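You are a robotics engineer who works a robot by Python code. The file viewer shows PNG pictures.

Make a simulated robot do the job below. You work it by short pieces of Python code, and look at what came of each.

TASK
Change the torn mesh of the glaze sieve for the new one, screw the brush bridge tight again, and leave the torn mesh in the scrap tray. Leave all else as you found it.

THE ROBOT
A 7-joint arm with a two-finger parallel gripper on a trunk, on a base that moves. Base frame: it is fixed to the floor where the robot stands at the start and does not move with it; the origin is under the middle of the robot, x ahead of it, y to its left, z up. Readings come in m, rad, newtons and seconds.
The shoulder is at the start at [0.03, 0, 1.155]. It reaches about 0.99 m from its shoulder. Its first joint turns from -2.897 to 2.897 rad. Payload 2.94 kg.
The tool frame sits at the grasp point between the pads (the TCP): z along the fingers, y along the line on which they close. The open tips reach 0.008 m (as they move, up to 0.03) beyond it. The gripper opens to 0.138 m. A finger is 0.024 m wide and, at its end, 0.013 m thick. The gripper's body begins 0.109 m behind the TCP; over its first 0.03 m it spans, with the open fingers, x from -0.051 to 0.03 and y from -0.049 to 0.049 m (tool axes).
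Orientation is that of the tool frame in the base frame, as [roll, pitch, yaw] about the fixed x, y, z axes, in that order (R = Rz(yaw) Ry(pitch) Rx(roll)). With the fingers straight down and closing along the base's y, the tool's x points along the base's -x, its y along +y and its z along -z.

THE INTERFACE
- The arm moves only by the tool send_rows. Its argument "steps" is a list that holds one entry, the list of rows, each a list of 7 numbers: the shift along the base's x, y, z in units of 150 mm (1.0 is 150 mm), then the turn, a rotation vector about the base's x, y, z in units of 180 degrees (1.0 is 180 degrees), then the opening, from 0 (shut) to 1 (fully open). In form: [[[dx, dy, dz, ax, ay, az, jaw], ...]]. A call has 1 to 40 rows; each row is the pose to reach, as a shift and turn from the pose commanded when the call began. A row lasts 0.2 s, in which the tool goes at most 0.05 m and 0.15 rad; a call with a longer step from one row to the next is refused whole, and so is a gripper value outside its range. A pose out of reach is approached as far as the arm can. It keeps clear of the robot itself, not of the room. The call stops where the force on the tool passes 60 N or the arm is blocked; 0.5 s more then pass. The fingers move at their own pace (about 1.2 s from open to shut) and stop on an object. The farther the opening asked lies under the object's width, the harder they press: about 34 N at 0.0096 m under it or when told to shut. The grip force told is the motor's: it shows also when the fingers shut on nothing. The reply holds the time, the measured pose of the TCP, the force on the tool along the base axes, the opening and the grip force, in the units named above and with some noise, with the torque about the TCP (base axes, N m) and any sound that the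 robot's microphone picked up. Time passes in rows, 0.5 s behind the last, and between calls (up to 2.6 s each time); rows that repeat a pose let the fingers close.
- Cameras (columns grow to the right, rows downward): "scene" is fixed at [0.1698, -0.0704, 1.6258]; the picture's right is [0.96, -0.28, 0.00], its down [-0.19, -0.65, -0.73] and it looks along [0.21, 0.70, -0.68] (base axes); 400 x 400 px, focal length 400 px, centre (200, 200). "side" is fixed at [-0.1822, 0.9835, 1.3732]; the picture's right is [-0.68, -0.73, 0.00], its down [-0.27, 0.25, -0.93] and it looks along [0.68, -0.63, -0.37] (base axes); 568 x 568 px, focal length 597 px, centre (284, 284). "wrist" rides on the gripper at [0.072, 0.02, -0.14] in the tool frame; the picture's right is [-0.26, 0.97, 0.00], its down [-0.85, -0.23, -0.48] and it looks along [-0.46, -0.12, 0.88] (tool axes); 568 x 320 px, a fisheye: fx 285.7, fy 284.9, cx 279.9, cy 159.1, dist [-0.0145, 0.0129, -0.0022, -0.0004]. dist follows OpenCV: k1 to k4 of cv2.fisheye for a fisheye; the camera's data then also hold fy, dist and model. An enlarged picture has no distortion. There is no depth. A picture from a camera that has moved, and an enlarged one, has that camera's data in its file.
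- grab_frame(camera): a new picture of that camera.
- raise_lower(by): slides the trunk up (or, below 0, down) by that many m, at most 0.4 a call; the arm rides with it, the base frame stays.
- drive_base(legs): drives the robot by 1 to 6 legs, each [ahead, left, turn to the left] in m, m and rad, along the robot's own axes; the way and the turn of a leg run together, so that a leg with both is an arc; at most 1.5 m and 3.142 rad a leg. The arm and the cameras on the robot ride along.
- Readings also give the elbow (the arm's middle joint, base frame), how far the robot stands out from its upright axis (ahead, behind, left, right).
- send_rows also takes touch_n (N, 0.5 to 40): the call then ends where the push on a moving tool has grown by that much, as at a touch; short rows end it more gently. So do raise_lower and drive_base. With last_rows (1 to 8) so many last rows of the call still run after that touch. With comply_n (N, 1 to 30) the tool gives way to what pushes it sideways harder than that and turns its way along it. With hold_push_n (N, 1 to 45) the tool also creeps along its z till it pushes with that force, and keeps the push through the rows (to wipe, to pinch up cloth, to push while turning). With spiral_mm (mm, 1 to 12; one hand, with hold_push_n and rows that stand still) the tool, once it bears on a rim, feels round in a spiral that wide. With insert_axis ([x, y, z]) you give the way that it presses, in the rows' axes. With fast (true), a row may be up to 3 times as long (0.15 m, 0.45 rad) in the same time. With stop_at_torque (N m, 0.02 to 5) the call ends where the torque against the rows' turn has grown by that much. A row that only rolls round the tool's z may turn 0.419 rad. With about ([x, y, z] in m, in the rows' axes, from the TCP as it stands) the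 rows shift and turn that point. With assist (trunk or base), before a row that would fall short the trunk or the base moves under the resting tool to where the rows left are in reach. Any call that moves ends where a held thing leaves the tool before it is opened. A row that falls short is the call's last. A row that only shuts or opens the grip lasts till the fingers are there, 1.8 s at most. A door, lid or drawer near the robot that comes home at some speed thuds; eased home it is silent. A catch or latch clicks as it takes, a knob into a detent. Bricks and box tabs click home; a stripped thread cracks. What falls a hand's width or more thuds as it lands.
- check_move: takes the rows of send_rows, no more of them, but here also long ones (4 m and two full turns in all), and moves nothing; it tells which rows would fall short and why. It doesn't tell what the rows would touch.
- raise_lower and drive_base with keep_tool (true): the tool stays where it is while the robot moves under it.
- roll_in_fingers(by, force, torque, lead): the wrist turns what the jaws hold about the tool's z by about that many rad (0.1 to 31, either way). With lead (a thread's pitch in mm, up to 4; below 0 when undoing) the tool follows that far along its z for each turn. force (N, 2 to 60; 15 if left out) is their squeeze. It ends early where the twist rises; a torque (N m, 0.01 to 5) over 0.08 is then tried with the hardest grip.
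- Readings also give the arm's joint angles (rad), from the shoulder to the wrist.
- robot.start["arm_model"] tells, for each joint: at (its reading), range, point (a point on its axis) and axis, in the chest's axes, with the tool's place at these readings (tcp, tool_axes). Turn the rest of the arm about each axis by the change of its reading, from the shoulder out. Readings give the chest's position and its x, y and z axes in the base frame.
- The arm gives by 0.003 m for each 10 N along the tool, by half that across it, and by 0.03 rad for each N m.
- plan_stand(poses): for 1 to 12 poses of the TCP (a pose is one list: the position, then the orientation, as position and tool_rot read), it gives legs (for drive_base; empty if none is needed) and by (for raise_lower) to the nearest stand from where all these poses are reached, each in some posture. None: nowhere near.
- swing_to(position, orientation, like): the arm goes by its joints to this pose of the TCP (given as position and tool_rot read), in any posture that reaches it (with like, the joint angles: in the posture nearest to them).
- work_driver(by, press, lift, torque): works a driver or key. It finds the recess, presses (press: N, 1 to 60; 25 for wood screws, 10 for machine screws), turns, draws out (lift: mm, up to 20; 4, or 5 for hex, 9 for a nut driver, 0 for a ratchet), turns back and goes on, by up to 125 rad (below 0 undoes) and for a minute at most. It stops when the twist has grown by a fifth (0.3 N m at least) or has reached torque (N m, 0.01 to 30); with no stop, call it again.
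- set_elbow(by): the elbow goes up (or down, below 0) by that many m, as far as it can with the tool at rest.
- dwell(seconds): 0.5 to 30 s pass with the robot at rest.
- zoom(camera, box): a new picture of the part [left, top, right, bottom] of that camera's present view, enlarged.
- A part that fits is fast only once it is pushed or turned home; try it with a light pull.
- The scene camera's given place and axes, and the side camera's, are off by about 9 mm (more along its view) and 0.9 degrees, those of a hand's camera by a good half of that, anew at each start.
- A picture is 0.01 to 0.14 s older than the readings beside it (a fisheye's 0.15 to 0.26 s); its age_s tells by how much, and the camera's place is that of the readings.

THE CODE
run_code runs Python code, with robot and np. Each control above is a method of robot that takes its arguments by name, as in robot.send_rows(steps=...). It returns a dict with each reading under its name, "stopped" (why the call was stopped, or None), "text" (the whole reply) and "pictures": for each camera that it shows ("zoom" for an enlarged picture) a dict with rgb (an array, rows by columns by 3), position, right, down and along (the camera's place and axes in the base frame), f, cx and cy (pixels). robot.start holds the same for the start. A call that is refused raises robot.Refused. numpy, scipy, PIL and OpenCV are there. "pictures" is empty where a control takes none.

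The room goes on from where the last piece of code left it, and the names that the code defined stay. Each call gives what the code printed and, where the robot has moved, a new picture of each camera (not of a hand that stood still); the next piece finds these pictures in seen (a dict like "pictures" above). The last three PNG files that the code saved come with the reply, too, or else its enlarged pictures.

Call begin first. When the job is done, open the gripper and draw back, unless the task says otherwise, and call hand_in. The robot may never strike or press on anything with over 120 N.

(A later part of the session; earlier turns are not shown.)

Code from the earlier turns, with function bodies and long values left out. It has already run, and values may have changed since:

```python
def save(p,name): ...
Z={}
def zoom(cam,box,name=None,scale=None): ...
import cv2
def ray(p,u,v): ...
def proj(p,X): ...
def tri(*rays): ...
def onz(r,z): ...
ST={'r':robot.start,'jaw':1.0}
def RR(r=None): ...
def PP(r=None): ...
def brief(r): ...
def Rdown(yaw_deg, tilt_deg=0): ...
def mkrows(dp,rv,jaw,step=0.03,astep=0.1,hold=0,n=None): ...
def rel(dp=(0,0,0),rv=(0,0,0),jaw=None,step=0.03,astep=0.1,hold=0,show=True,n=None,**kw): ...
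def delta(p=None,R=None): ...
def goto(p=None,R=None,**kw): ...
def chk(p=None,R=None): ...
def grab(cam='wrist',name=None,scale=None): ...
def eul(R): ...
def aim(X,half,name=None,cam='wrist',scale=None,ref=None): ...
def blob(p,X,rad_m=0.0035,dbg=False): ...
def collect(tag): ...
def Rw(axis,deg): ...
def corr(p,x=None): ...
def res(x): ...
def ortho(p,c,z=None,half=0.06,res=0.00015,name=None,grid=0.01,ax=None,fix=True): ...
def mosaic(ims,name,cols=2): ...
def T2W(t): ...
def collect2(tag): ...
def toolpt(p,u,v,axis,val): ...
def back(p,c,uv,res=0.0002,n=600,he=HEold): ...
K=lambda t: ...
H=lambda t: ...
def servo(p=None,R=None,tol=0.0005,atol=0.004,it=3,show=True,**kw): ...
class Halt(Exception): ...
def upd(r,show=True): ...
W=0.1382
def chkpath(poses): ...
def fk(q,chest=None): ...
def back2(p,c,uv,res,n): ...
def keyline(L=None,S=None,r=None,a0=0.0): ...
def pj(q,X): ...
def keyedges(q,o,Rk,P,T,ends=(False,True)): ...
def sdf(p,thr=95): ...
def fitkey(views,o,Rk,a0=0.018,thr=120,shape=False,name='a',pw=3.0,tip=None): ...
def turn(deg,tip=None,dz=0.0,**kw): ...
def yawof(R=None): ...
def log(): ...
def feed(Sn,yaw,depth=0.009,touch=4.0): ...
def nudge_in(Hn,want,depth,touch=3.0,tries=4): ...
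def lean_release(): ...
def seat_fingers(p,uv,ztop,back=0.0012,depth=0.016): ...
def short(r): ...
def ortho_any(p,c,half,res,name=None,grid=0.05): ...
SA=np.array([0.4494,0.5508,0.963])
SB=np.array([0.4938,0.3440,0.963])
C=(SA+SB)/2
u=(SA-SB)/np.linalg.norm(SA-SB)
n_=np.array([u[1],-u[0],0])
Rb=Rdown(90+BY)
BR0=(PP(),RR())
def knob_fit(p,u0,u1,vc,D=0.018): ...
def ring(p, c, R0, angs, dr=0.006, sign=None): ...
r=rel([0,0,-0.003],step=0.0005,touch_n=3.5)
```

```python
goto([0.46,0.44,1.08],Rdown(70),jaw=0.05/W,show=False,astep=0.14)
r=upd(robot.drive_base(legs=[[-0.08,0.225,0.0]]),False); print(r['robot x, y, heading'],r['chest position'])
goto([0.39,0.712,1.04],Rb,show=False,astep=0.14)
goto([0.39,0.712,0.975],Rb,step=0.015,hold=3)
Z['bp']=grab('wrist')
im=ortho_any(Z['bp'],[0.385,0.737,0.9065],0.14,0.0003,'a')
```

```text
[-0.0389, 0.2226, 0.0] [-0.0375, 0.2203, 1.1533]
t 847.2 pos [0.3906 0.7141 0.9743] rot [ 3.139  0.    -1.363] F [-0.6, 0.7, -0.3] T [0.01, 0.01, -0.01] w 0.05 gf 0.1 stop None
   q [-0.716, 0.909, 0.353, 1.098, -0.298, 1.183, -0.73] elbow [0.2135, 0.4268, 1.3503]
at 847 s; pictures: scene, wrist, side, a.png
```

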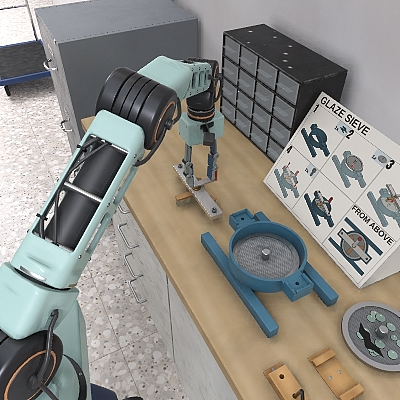

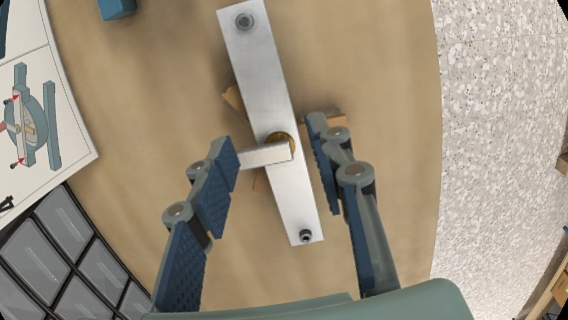

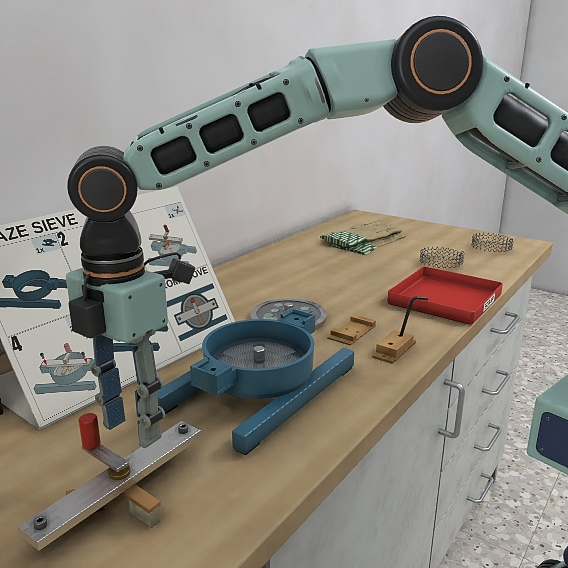

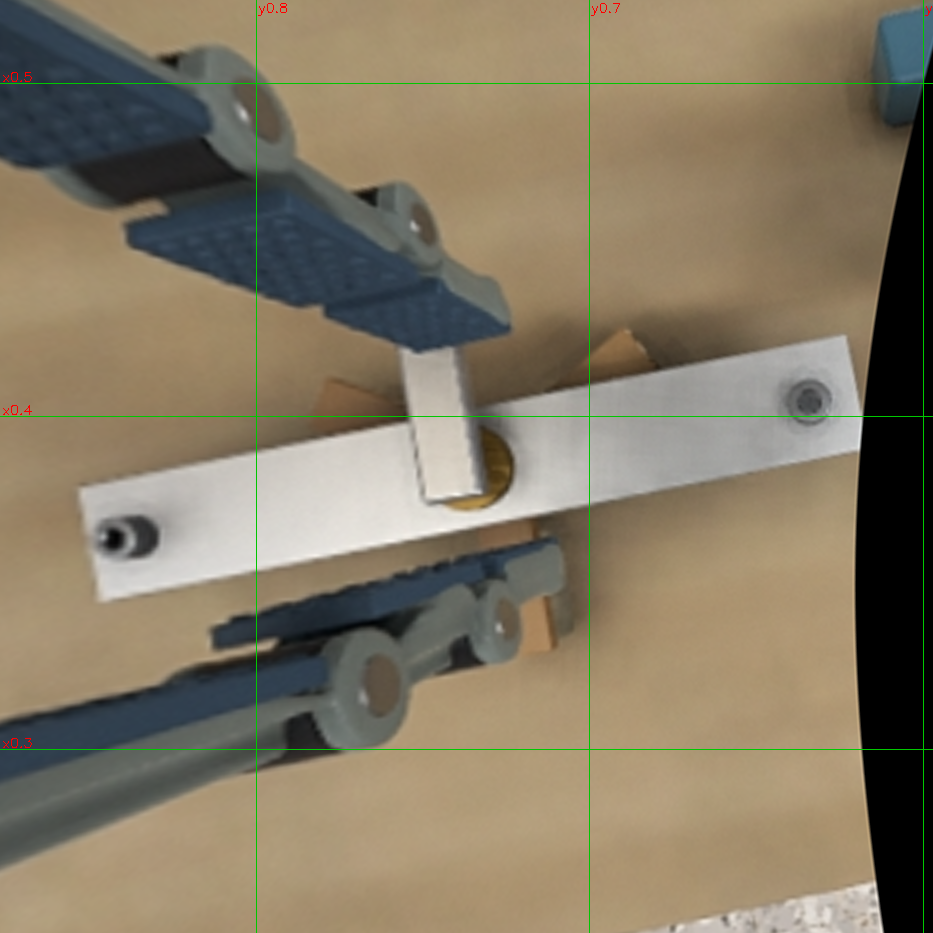

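```python
Rb2=Rdown(90+11.4)
tg=np.array([0.3898,0.7135,0.9215])
dp,rv=delta(tg+[0,0,0.02],Rb2); rel(dp,rv,step=0.008,hold=2,show=False)
dp,rv=delta(tg); rel([dp[0]*0.7,dp[1]*0.7,dp[2]],step=0.002,touch_n=4.0)
rel(jaw=0.04/W,hold=2,show=False)
pa=aim(T2W([0,0,0.02]),80,'a',scale=1.2)
rel(jaw=0.033/W,hold=3); print(ST['r'].get('mean force'))
rel(jaw=0,hold=4)
Z['br_w3']=grab('wrist')
r=rel([0,0,0.012],step=0.002,hold=3); print(r.get('mean force'))
Z['br_w4']=grab('wrist')
mosaic([cv2.resize(Z[k]['rgb'][:,170:370],None,fx=2,fy=2,interpolation=cv2.INTER_CUBIC) for k in ['br_w0','br_w3','br_w4']],'b',cols=3)
```

```text
t 851.3 pos [0.3891 0.7126 0.9211] rot [ 3.139  0.    -1.363] F [0.2, 0.6, 0.3] T [-0.01, 0.04, -0.01] w 0.05 gf 0.1 stop None
   q [-0.719, 0.972, 0.337, 1.141, -0.316, 1.08, -0.716] elbow [0.2217, 0.432, 1.3289]
t 853.9 pos [0.3897 0.7117 0.9222] rot [ 3.141  0.    -1.375] F [1.6, -0.2, 0.0] T [0.0, -0.03, -0.03] w 0.036 gf 9.1 stop None
   q [-0.719, 0.97, 0.335, 1.141, -0.314, 1.08, -0.707] elbow [0.2225, 0.437, 1.3316]
[0.62, 0.1, 0.19]
t 855.3 pos [0.3896 0.7117 0.9222] rot [ 3.139 -0.003 -1.369] F [-0.4, -1.0, -0.4] T [0.12, -0.04, 0.03] w 0.036 gf 32.4 stop None
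   q [-0.719, 0.97, 0.337, 1.14, -0.314, 1.08, -0.712] elbow [0.2267, 0.4338, 1.3296]
t 857.2 pos [0.3894 0.7126 0.9328] rot [-3.14  -0.003 -1.368] F [-0.2, -0.3, -4.4] T [-0.11, 0.02, -0.03] w 0.036 gf 32.3 stop None
   q [-0.719, 0.953, 0.339, 1.143, -0.312, 1.094, -0.71] elbow [0.2198, 0.4356, 1.3341]
[-0.06, 0.09, -4.37]
at 857 s; pictures: scene, wrist, side, a.png, b.png
```

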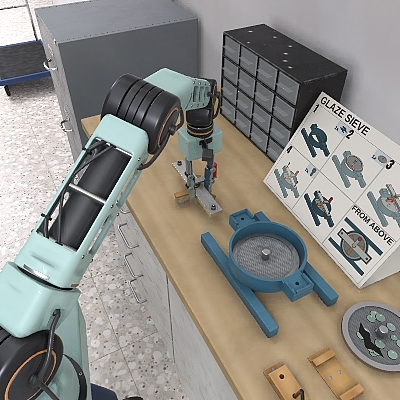

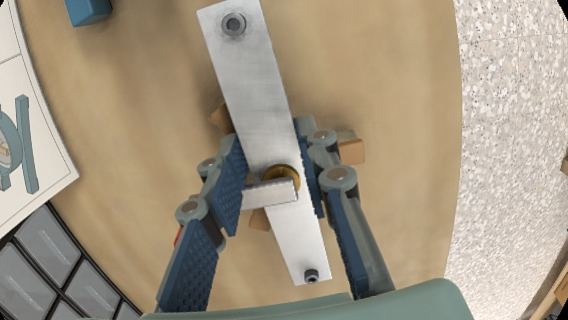

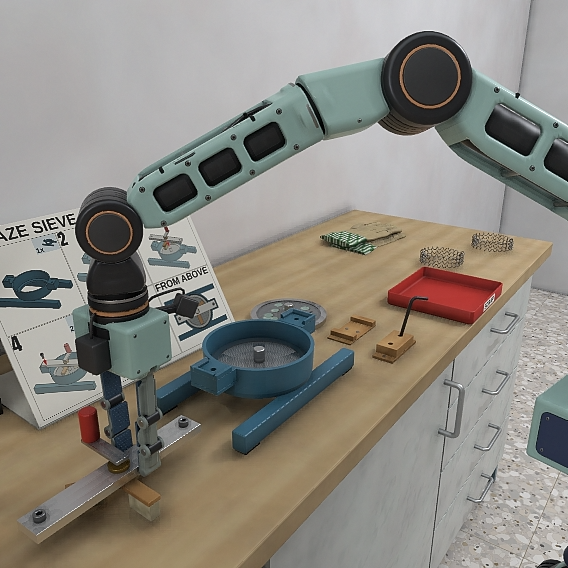

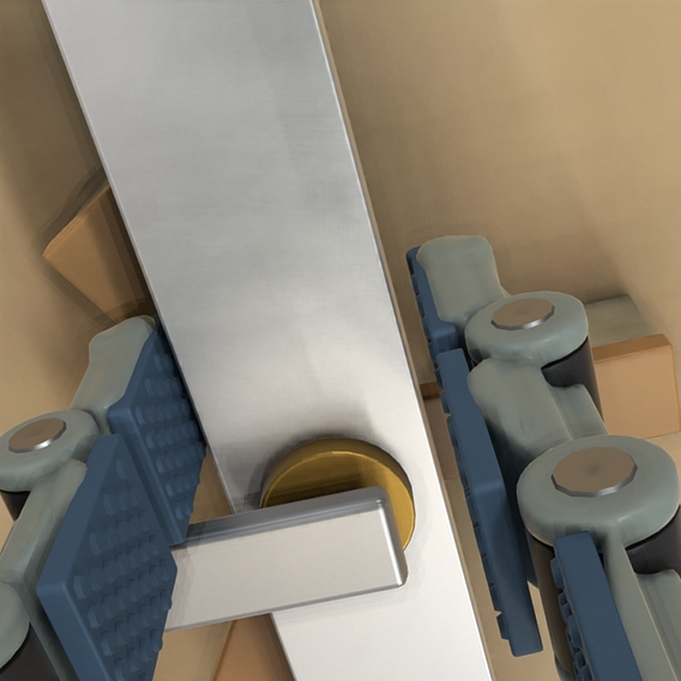

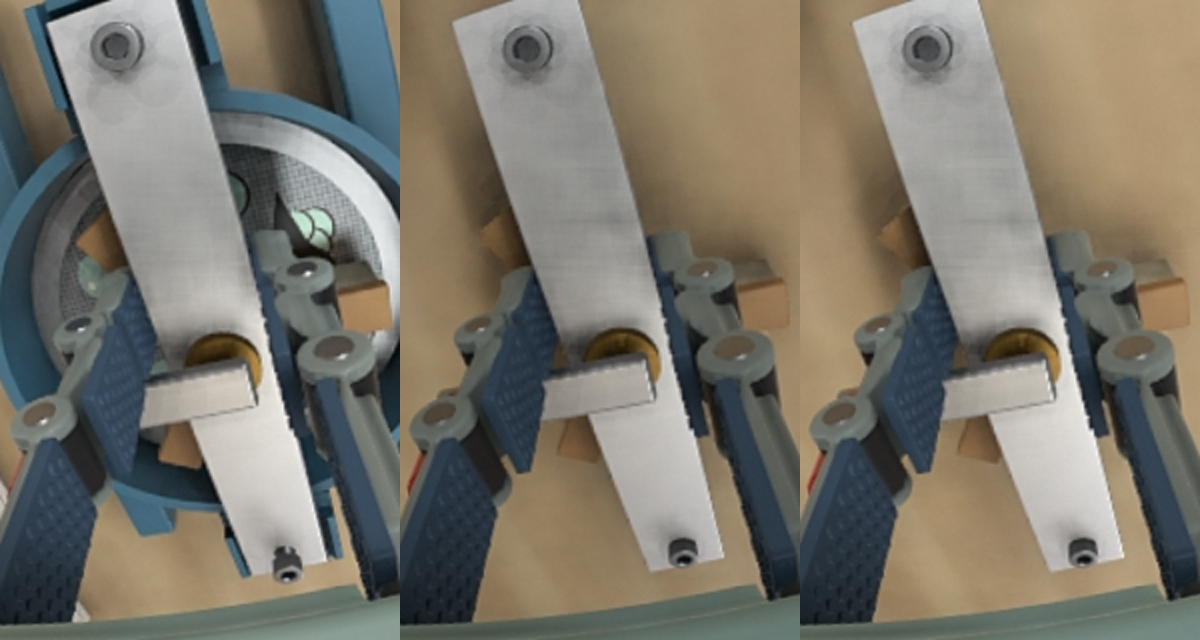

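```python
def tool_ray(p,P0,R0,u_,v_):
    o,d=ray(corr(p),u_,v_); return R0.T@(o-P0),R0.T@d
def plate_pose(p,P0,R0,uv,z0):
    X=[]
    for q_ in uv:
        o,d=tool_ray(p,P0,R0,*q_); X.append(o+d*(z0-o[2])/d[2])
    X=np.array(X); ax=X[0]-X[1]; L=np.linalg.norm(ax); ax/=L
    c=(X[0]+X[1])/2+0.018*np.array([-ax[1],ax[0],0])
    print('L',L,'W',np.linalg.norm(X[1]-X[2]),'c',c,'ang',np.degrees(np.arctan2(ax[1],ax[0]))); return c,ax
c0,ax0=plate_pose(Z['br_w0'],*BR0,[(194,11),(295,288.5),(333.5,282)],0.0168)
for z0 in [0.0168,0.0185,0.020]: c1,ax1=plate_pose(Z['br_w4'],PP(),RR(),[(196.5,11),(296,285.5),(332,279)],z0)
print(BR0[0]+BR0[1]@c0,C,np.degrees(np.arctan2((BR0[1]@ax0)[0],-(BR0[1]@ax0)[1])))
```

```text
L 0.24233890148385362 W 0.0369050419423872 c [-0.0282 -0.001   0.0168] ang 0.13819325437929036
L 0.23710194166387166 W 0.034139168871016215 c [-0.0238  0.0018  0.0168] ang 0.2055126241763924
L 0.2395968862368108 W 0.0344984039472947 c [-0.0249  0.0013  0.0185] ang 0.20551262417639304
L 0.241798307918816 W 0.03481537607342277 c [-0.0258  0.0009  0.02  ] ang 0.20551262417639352
[0.4724 0.4487 0.9555] [0.4716 0.4474 0.963 ] 11.710366492906218
at 857 s; pictures: none, as the robot has not moved
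```

```python
c1=np.array([-0.0255,0.0006,0.0195])
Rb3=Rdown(90+11.9)
Pb=np.array([0.472,0.448,0.9555])-Rb3@c1; print(Pb)
goto([0.39,0.712,1.05],step=0.015,show=False)
goto([Pb[0],Pb[1],1.05],Rb3,step=0.018,hold=2,show=False)
dp,rv=delta(Pb+[0,0,0.014],Rb3); r=rel(dp,rv,step=0.003,touch_n=3.0,hold=2)
Z['bh']=grab('wrist')
pB=aim([SB[0],SB[1],0.96],55); pA=aim([SA[0],SA[1],0.96],38)
mosaic([cv2.resize(pB['rgb'],(568,568)),cv2.resize(pA['rgb'],(568,568))],'a')
zoom('side',[180,285,330,400],'b',1.5);
```

```text
[0.4778 0.4232 0.975 ]
t 867.9 pos [0.4778 0.4236 0.9869] rot [-3.138  0.002 -1.358] F [1.0, 0.0, -4.3] T [-0.15, 0.03, 0.05] w 0.036 gf 32.4 stop None
   q [-0.159, 0.592, 0.335, 1.632, -0.225, 0.951, -1.215] elbow [0.214, 0.2647, 1.4344]
at 868 s; pictures: scene, wrist, side, a.png, b.png
```

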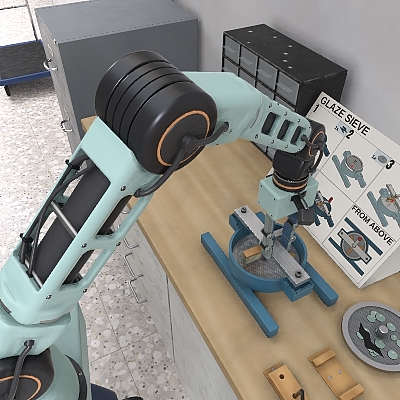

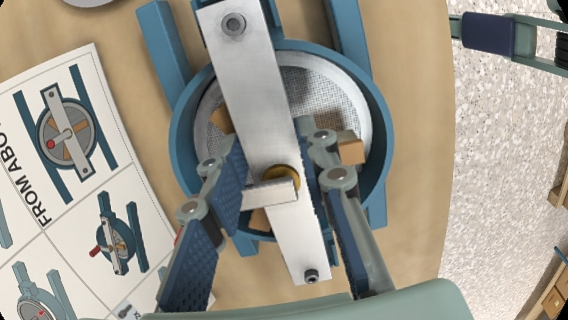

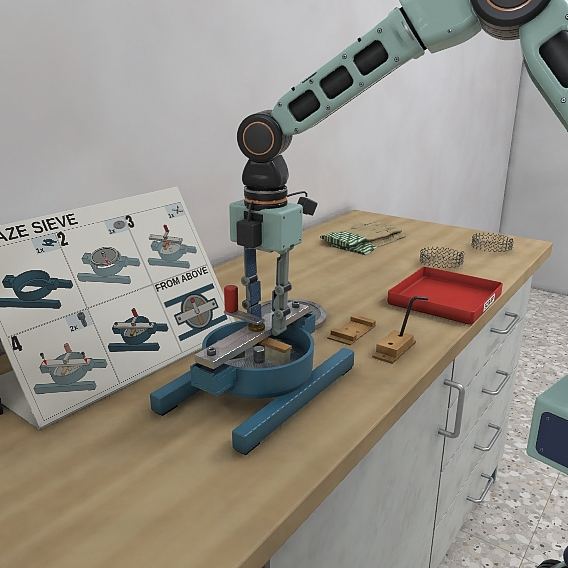

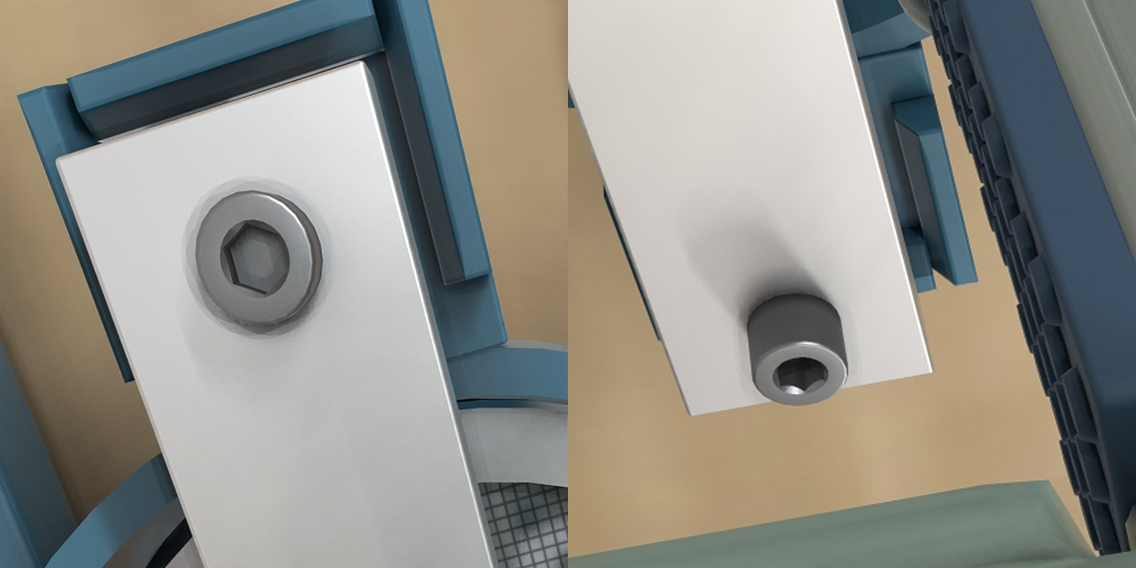

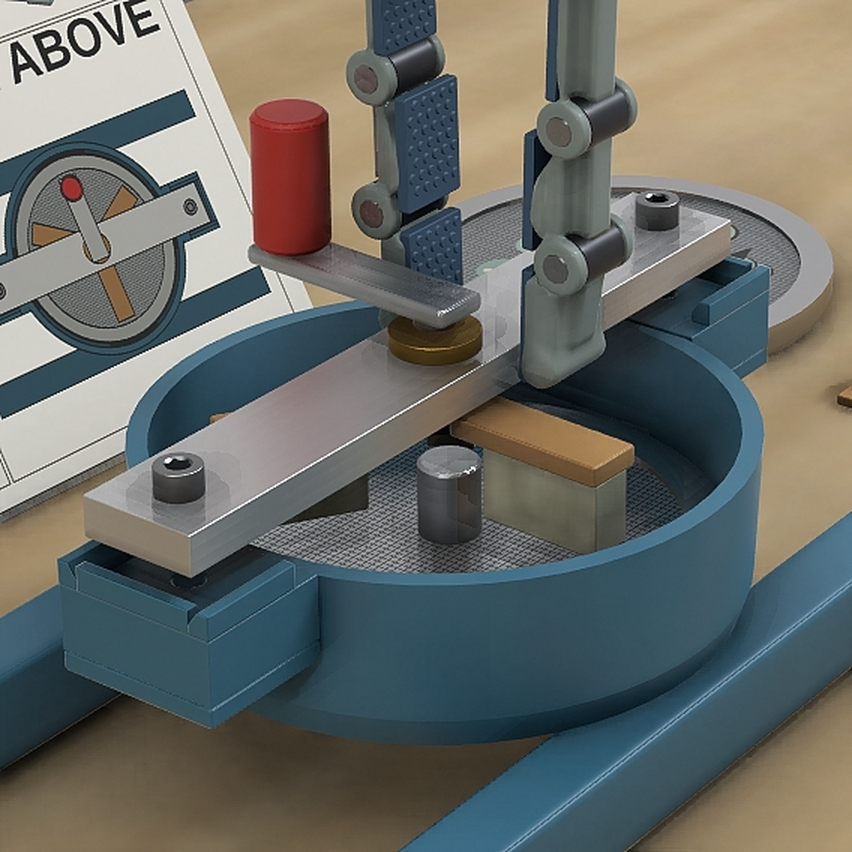

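```python
zp=PP()[2]-0.0195
def W3(p,uv,z): return onz(ray(corr(p),*uv),z)
def un(X): return np.array([(X-C)@u,(X-C)@n_])*1000
pl=[W3(pB,uv,zp) for uv in [(56,158),(364,61)]]
print('plate corners',[un(x) for x in pl],np.linalg.norm(pl[0]-pl[1]),'mid',un((pl[0]+pl[1])/2))
for zw in [0.9495,0.9515,0.9535]:
    wl=[W3(pB,uv,zw) for uv in [(18,95),(125,382),(492,274),(70,78),(300,0)]]
    print(zw,'wall outer pts',[un(x) for x in wl])
pl=[W3(pA,uv,zp) for uv in [(691-568,415),(932-568,372)]]
print('A plate corners',[un(x) for x in pl],np.linalg.norm(pl[0]-pl[1]),'mid',un((pl[0]+pl[1])/2))
print('A walls',[un(W3(pA,uv,0.9515)) for uv in [(658-568,340),(604-568,190),(977-568,282),(943-568,130)]])
# reference: first close view of the seated bridge
q=Z['sB100']; ref=[back2(q,[0.495,0.338,0.957],uv,0.00015,400) for uv in [(232,73),(283,304),(278,23),(346,341),(293,67),(332,303),(70,69),(135,384)]]
print('ref plate',[un(onz(r_,0.9555)) for r_ in ref[:2]]); print('ref walls',[un(onz(r_,0.9515)) for r_ in ref[2:]])
```

```text
plate corners [array([-118.7509,   17.608 ]), array([-118.4227,  -18.5476])] 0.03615701705237915 mid [-118.5868   -0.4698]
0.9495 wall outer pts [array([-128.0254,   24.0247]), array([-94.4466,  24.1382]), array([-94.1148, -26.7816]), array([-127.9862,   17.1981]), array([-128.0756,  -12.2619])]
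0.9515 wall outer pts [array([-127.7253,   23.4809]), array([-94.5122,  23.5932]), array([-94.1841, -26.7719]), array([-127.6866,   16.7287]), array([-127.7749,  -12.4104])]
0.9535 wall outer pts [array([-127.4252,   22.9372]), array([-94.5779,  23.0482]), array([-94.2534, -26.7623]), array([-127.3869,   16.2593]), array([-127.4743,  -12.5589])]
A plate corners [array([125.7188,  18.5363]), array([125.7977, -17.3084])] 0.035844708896752425 mid [125.7583   0.614 ]
A walls [array([128.4436,  23.5446]), array([94.2981, 23.2033]), array([128.7138, -26.6543]), array([ 95.6248, -26.9573])]
ref plate [array([-120.1518,   17.8219]), array([-120.359 ,  -17.8823])]
ref walls [array([-127.5561,   24.6143]), array([-127.5149,  -25.2748]), array([-128.389 ,   17.5314]), array([-126.6387,  -19.124 ]), array([-94.8752,  24.413 ]), array([-94.4806, -24.9295])]
at 868 s; pictures: none, as the robot has not moved
```

```python
tg=PP()-0.0018*u-0.0017*n_
rel(-0.0018*u-0.0017*n_+[0,0,-0.002],[0,0,np.radians(0.15)],hold=2,show=False); print((tg-PP())*1000)
e=tg-PP(); r=rel([e[0]*0.5,e[1]*0.5,-0.016],step=0.0006,touch_n=4.0)
upd(robot.dwell(seconds=0.8),False); print(ST['r'].get('mean force'),ST['r']['ft_torque'],(tg-PP())*1000)
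zoom('side',[180,285,330,400],'b',1.5);
```

```text
[0.6157 0.0832 1.5   ]
t 873.5 pos [0.4777 0.4218 0.9754] rot [ 3.14   0.003 -1.359] F [-0.5, 0.3, -2.0] T [-0.27, -0.03, 0.02] w 0.036 gf 32.9 stop stopped in row 22: the force on the tool changed by as much as was asked; the commanded pose now lies on the row's line, as far along as the tool got
   q [-0.157, 0.609, 0.33, 1.642, -0.232, 0.93, -1.215] elbow [0.2225, 0.2638, 1.4295]
[0.16, 0.12, -2.16] [-0.28, -0.06, -0.03] [-1.1843 -0.3168 11.5   ]
at 874 s; pictures: scene, wrist, side, b.png
```

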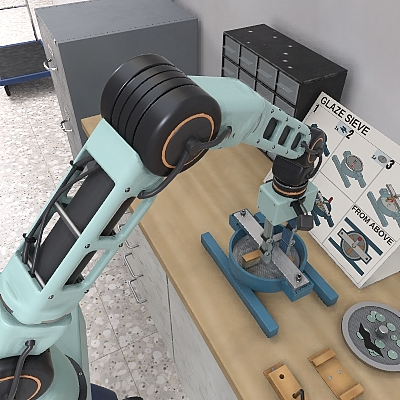

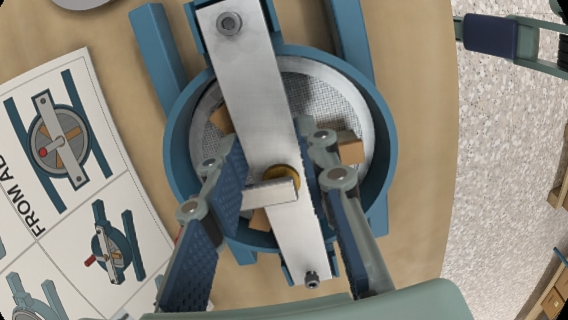

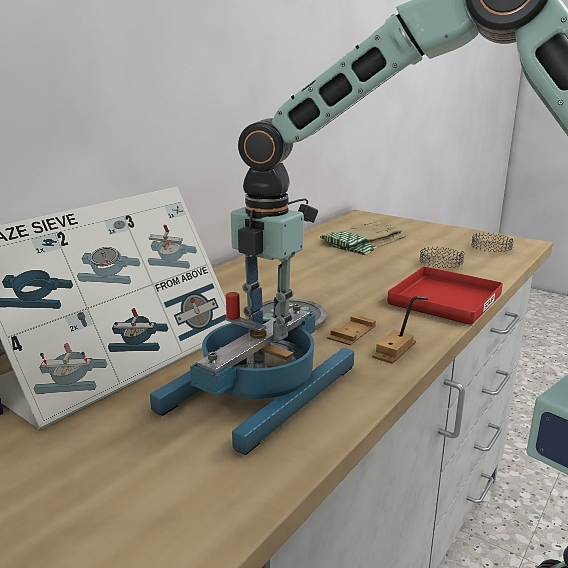

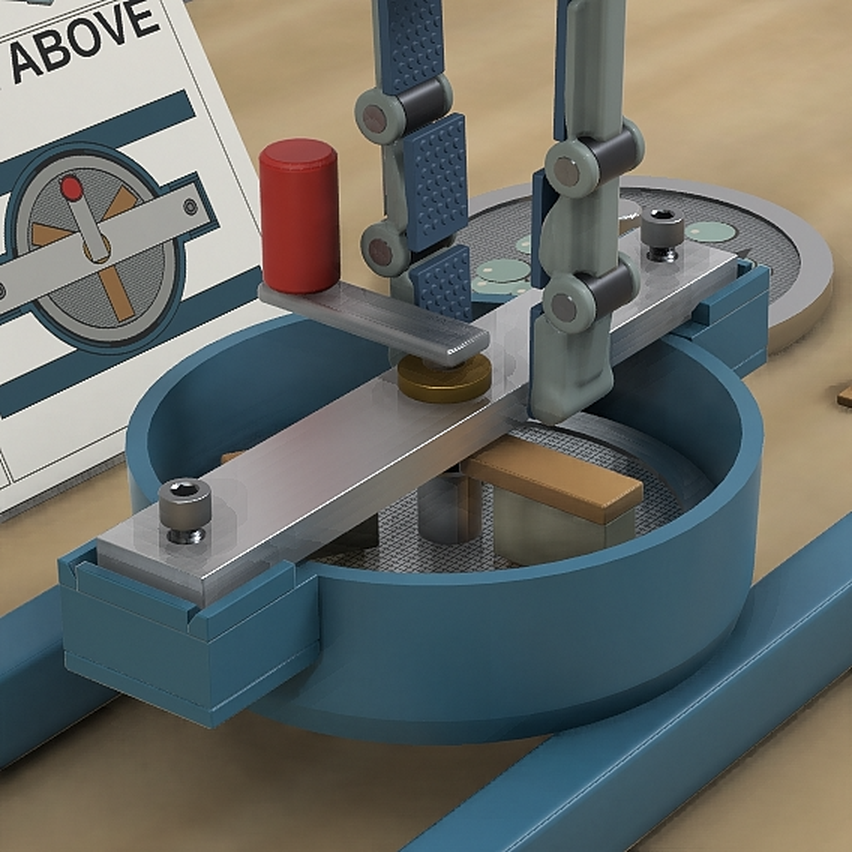

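```python
rel([0,0,-0.0007],hold=2,show=False)
rel(jaw=0.0345/W,hold=2,show=False); rel(jaw=0.046/W,hold=3,show=False)
rel([0,0,0.085],step=0.012,show=False)
Z['s_back']=zoom('side',[180,285,330,400])
mosaic([Z['s_ref']['rgb'],Z['s_back']['rgb']],'b')
Rv=Rdown(100)
SBl=SB+[0,0,0.0048]
goto(SBl+[0,0,0.07],Rv,jaw=0.021/W,show=False,hold=1)
goto(SBl+[0,0,0.037],Rv,step=0.012,hold=3)
p=aim(SBl,45,'a',scale=1.5)
print(proj(corr(p),SBl)*1.5)
```

```text
t 881.4 pos [0.4937 0.3412 1.0038] rot [-3.137 -0.004 -1.396] F [0.7, -0.5, 0.0] T [-0.03, 0.03, -0.01] w 0.0208 gf 0.0 stop None
   q [-0.01, 0.541, 0.318, 1.658, -0.202, 0.972, -1.351] elbow [0.2059, 0.2327, 1.4452]
[340.6654 486.5906]
at 881 s; pictures: scene, wrist, side, b.png, a.png
```

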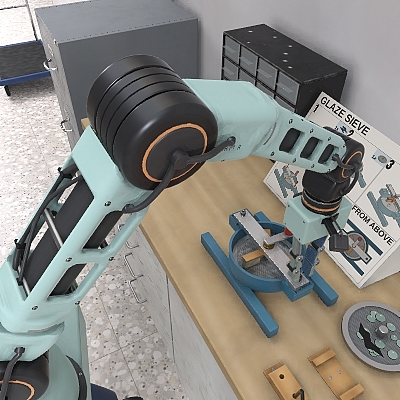

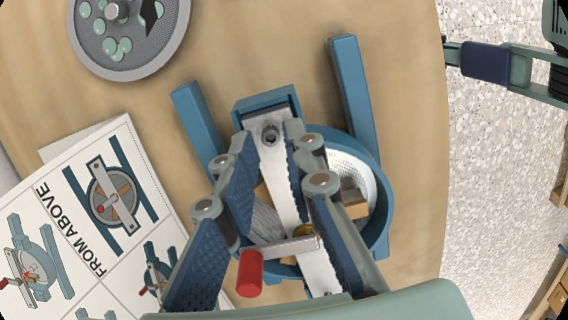

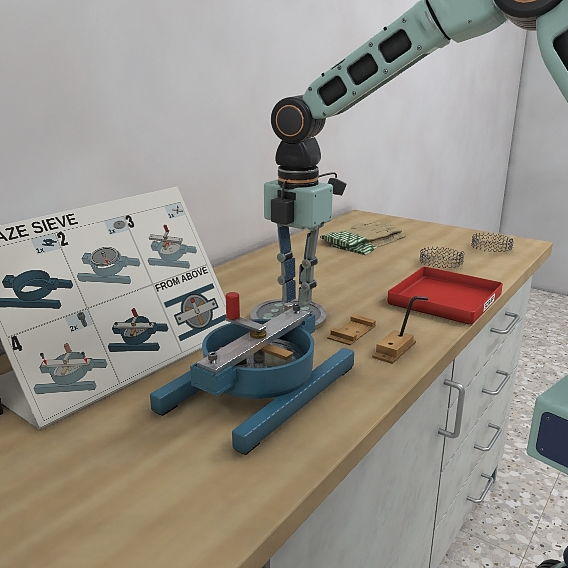

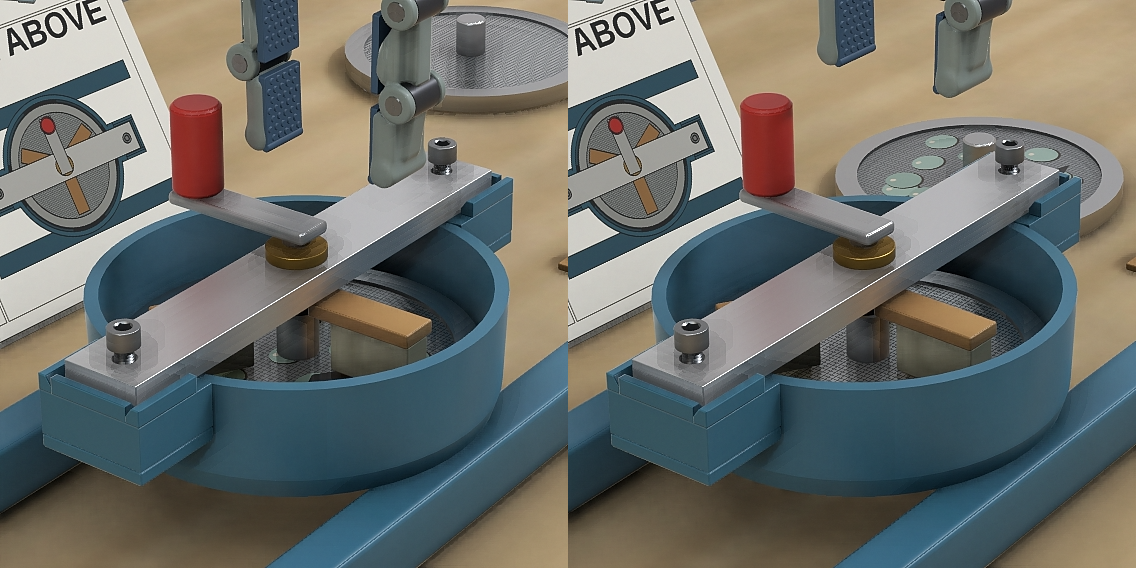

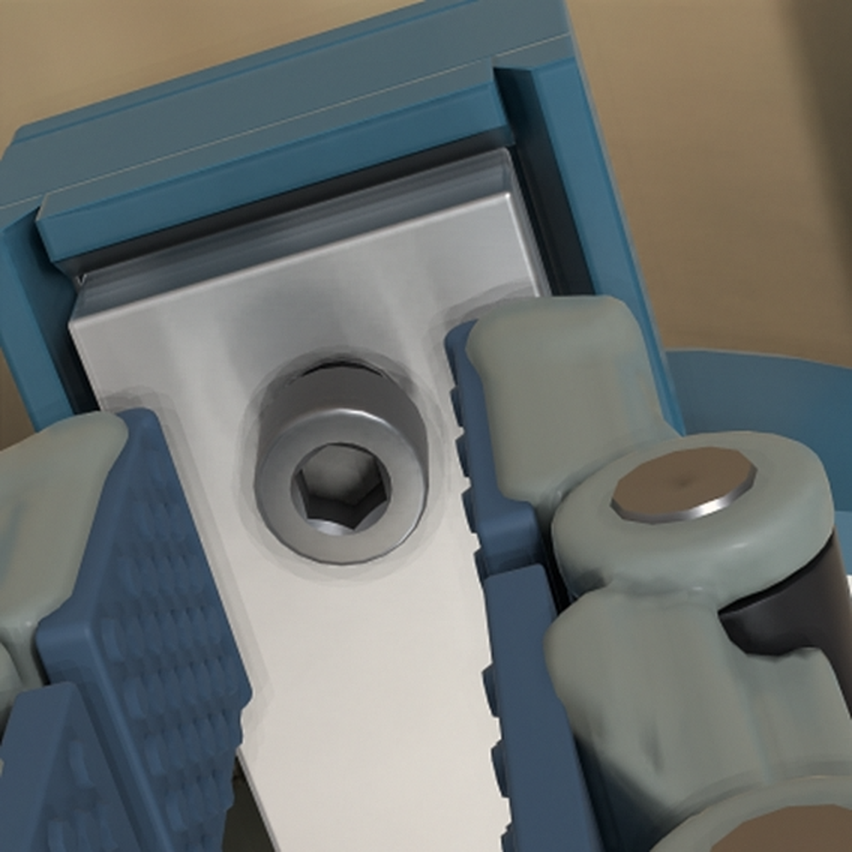

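```python
def center_fingers(p,uv,ztop,zt):
    Sx=onz(ray(corr(p),*uv),ztop); t=RR().T@(Sx-PP()); print('head in tool',t*1000,Sx)
    d=RR()@np.array([t[0]-0.0002,t[1]-0.001,0]); tgt=PP()+d; tgt[2]=zt
    e=tgt-PP(); rel([e[0],e[1],e[2]*0.5],step=0.001,hold=1,show=False)
    e=tgt-PP(); rel([e[0]*0.6,e[1]*0.6,e[2]],step=0.0007,touch_n=3.0,hold=1,show=False)
    for k in range(2):
        e=tgt-PP()
        if np.linalg.norm(e)>0.001: rel(e*0.5,hold=2,show=False)
    print('err',(tgt-PP())*1000); return tgt
tB=center_fingers(p,(341.5/1.5,487/1.5),SBl[2],0.9918)
r=robot.roll_in_fingers(by=12.56,force=12,lead=1.25); ST['r']=r; short(r)
ST['jaw']=r['width']/W
p=aim(SB,45,'a',scale=1.2)
aim(SB+[0,0,0.01],25,'b',cam='side',scale=1.2);
```

```text
head in tool [-2.9332 -0.3683 35.9906] [0.4937 0.344  0.9678]
err [-0.2975  0.2234  1.4   ]
['time: 922.1', 'position: [0.4939, 0.3436, 0.9914]', 'tool_rot: [-3.135, 0.01, 1.744]', 'force: [-1.6, -0.7, -0.4]', 'mean force: [-0.21, 0.12, 0.3]', 'ft_torque: [0.02, 0.0, 0.03]', 'width: 0.0186', 'grip_force: 0.0', 'joint angles: [-0.489, 0.571, -0.323, 1.656, 0.199, 0.956, 1.491]', 'fingers rolled: 12.566', 'strokes: 5']
at 922 s; pictures: scene, wrist, side, a.png, b.png
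```

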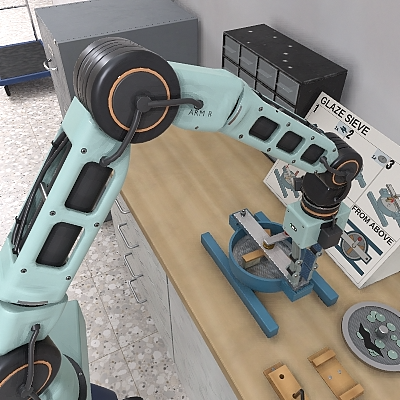

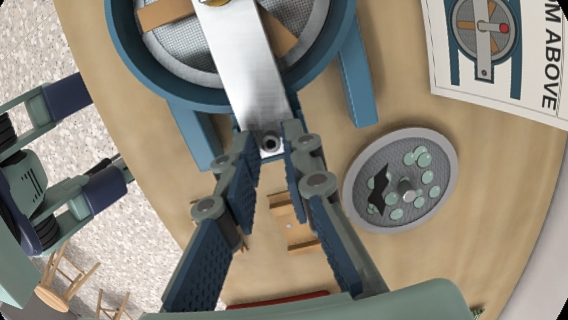

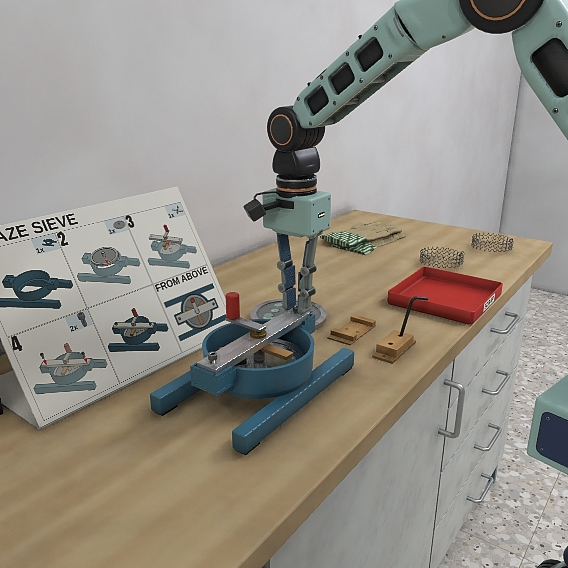

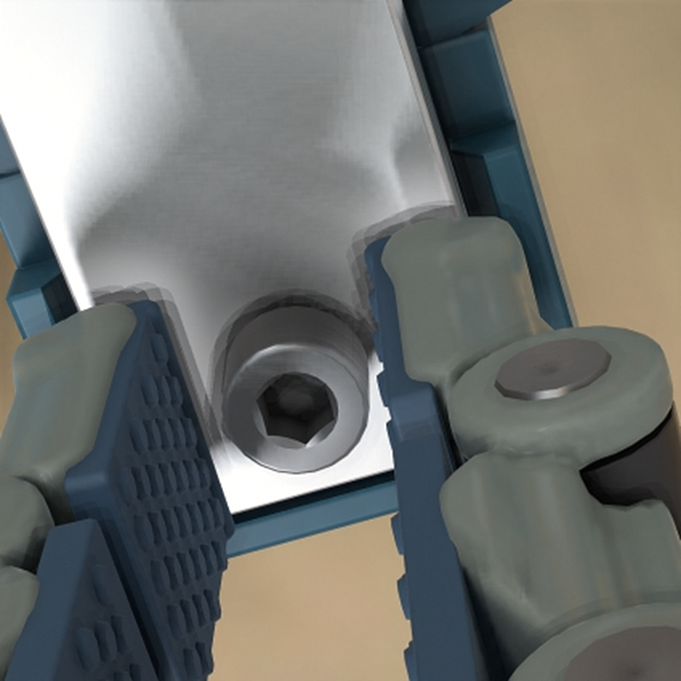

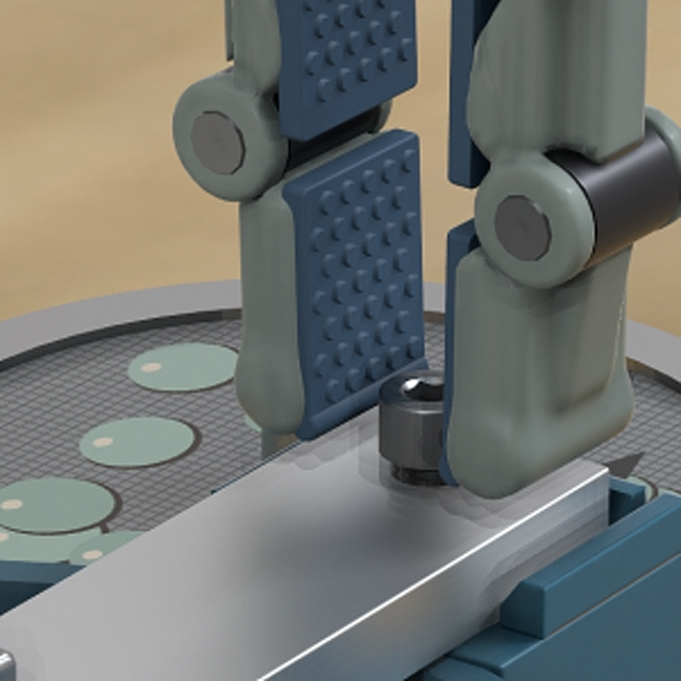

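```python
r=robot.roll_in_fingers(by=16,force=12,lead=1.25,torque=0.06); ST['r']=r; short(r)
ST['jaw']=max(r['width'],0.0186)/W
def headshot(nm,name):
    box={'B':[272,285,322,335],'A':[188,335,238,385]}[nm]
    return zoom('side',box,name,1.2)
headshot('B','b');
```

```text
['time: 980.5', 'position: [0.4941, 0.3437, 0.9888]', 'tool_rot: [-3.12, 0.0, -3.075]', 'force: [-0.4, -0.6, -0.9]', 'mean force: [0.06, -0.04, -0.15]', 'ft_torque: [0.01, 0.0, -0.02]', 'width: 0.0186', 'grip_force: 0.0', 'joint angles: [-0.239, 0.55, 0.023, 1.663, -0.04, 0.934, 0.213]', 'fingers rolled: 15.202', 'strokes: 8', 'stopped: the twist at the wrist rose to the torque asked for']
at 980 s; pictures: scene, wrist, side, b.png
```

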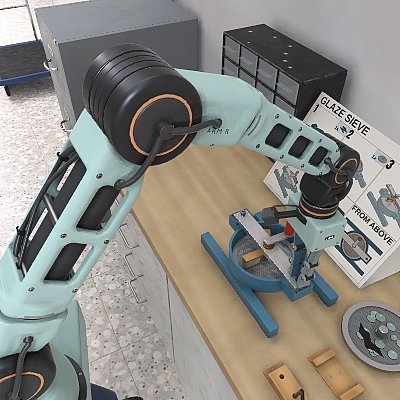

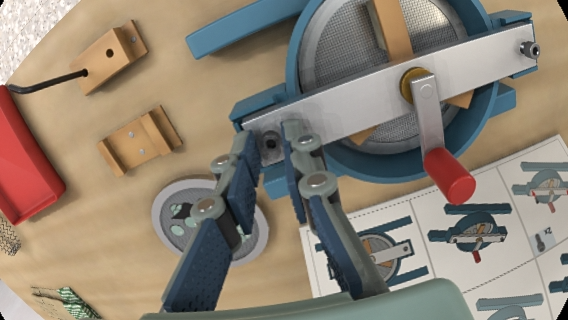

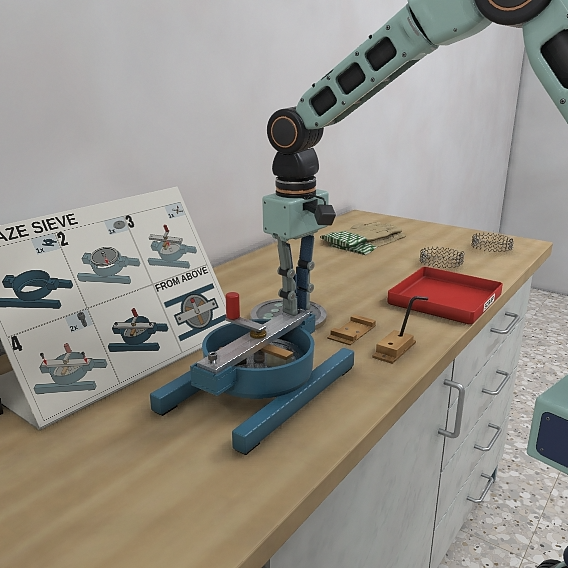

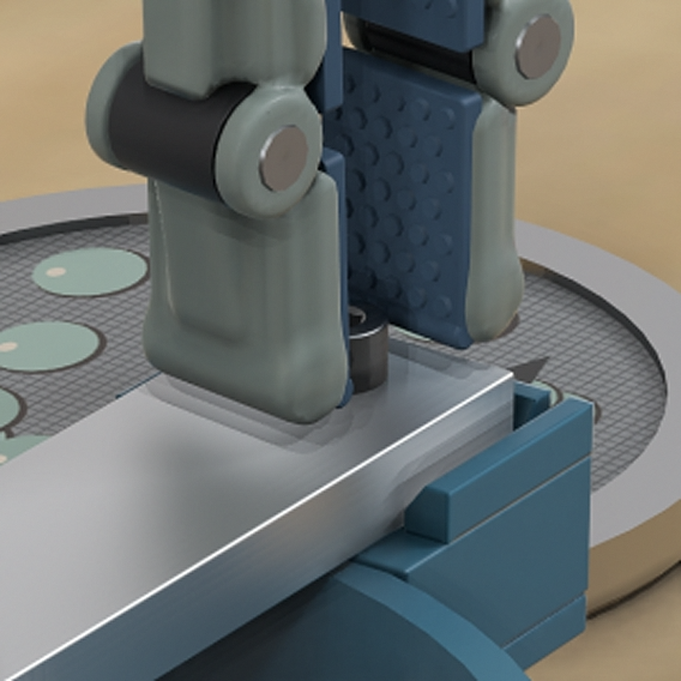

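```python
import inspect
print(PP(), yawof(), ST['jaw'])
```

```text
[0.4941 0.3437 0.9888] 3.8154779972718535 0.1345875542691751
at 980 s; pictures: none, as the robot has not moved
```

```python
rel([0,0,0.02],jaw=0.021/W,step=0.004,hold=1,show=False)
rel([0,0,0.075],step=0.02,hold=2)
a=headshot('B','hb.png'); b=headshot('A','ha.png')
from PIL import Image
im=np.hstack([a['rgb'],b['rgb']]); Image.fromarray(im).resize((im.shape[1],im.shape[0])).save('heads.png')
print(im.shape)
```

```text
t 983.0 pos [0.4942 0.3429 1.0839] rot [-3.12   0.    -3.075] F [0.4, 0.2, -0.3] T [-0.01, 0.0, -0.02] w 0.0203 gf 0.0 stop None
   q [-0.236, 0.44, 0.026, 1.543, -0.035, 1.164, 0.202] elbow [0.1731, 0.2639, 1.4666]
(568, 1136, 3)
at 983 s; pictures: scene, wrist, side, hb.png.png, ha.png.png, heads.png
```

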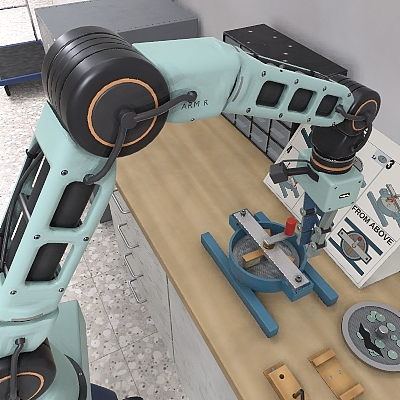

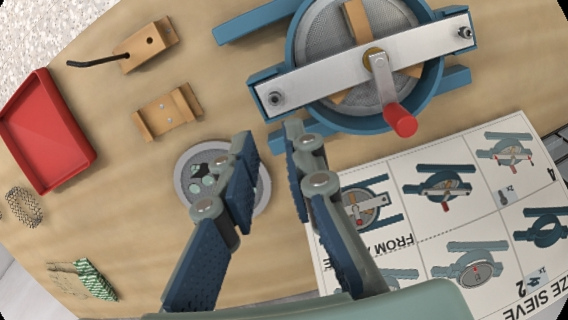

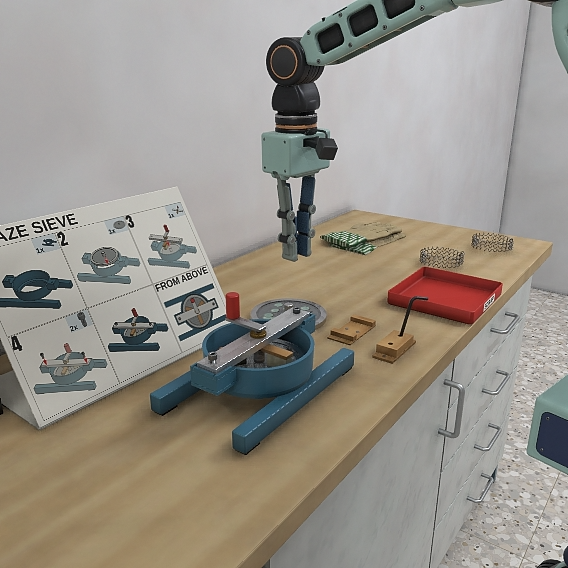

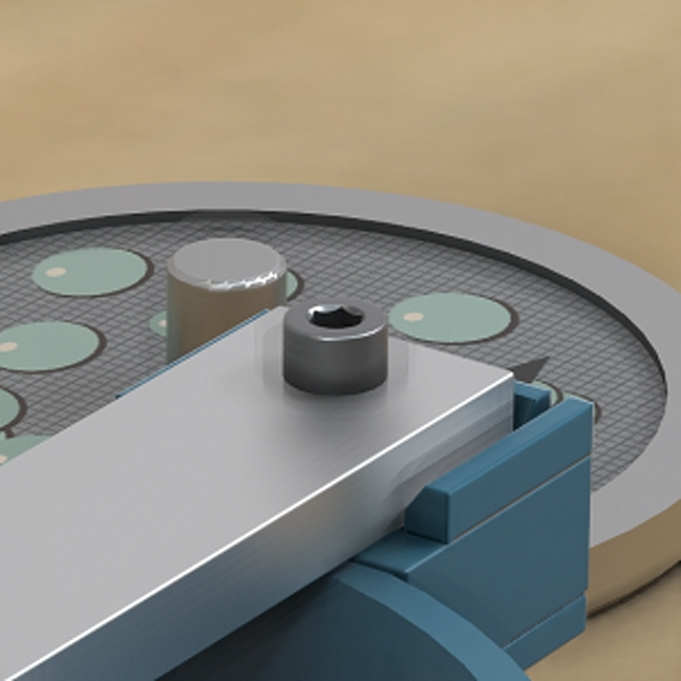

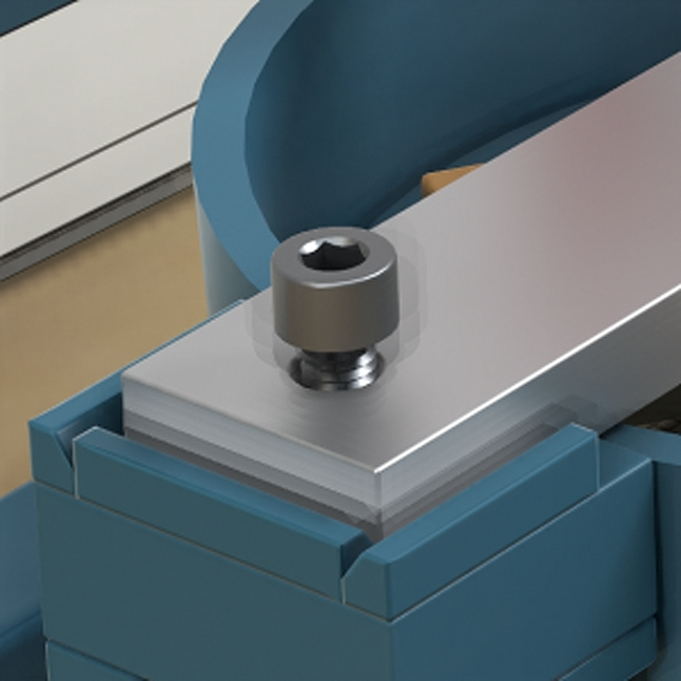

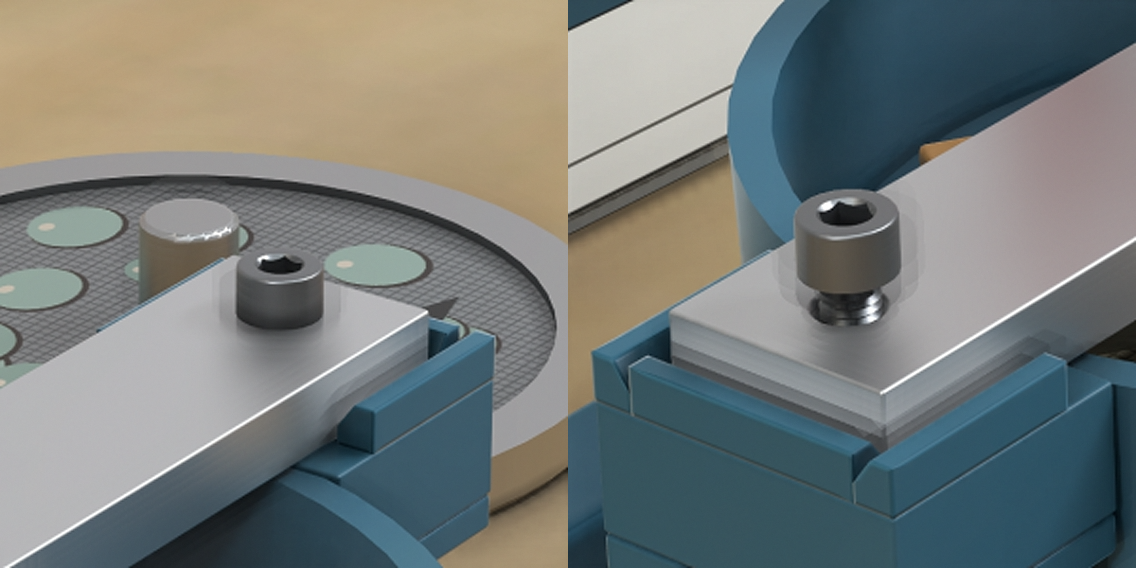

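```python
Rv=Rdown(4)
goto([SA[0],SA[1],1.084],Rv,step=0.03,hold=1,show=False)
goto(SA+[0,0,0.0048+0.05],Rv,step=0.015,hold=1,show=False)
servo(SA+[0,0,0.0048+0.037],Rv,step=0.004)
p=aim(SA+[0,0,0.005],28,'wA')
print(p['rgb'].shape, proj(corr(p),SA+[0,0,0.0052]))
```

```text
t 989.5 pos [0.4506 0.5517 1.0054] rot [ 3.14  -0.001 -3.068] F [-0.5, -0.7, -0.7] T [-0.01, 0.01, 0.0] w 0.0203 gf 0.0 stop None
   q [-0.564, 0.653, 0.098, 1.436, -0.068, 1.056, 0.597] elbow [0.1981, 0.3559, 1.4179]
   err mm [-1.2 -0.9 -0.6] deg [-0.0869 -0.0637 -0.2165]
(568, 568, 3) [218.1326 325.6447]
at 990 s; pictures: scene, wrist, side, wA.png
```

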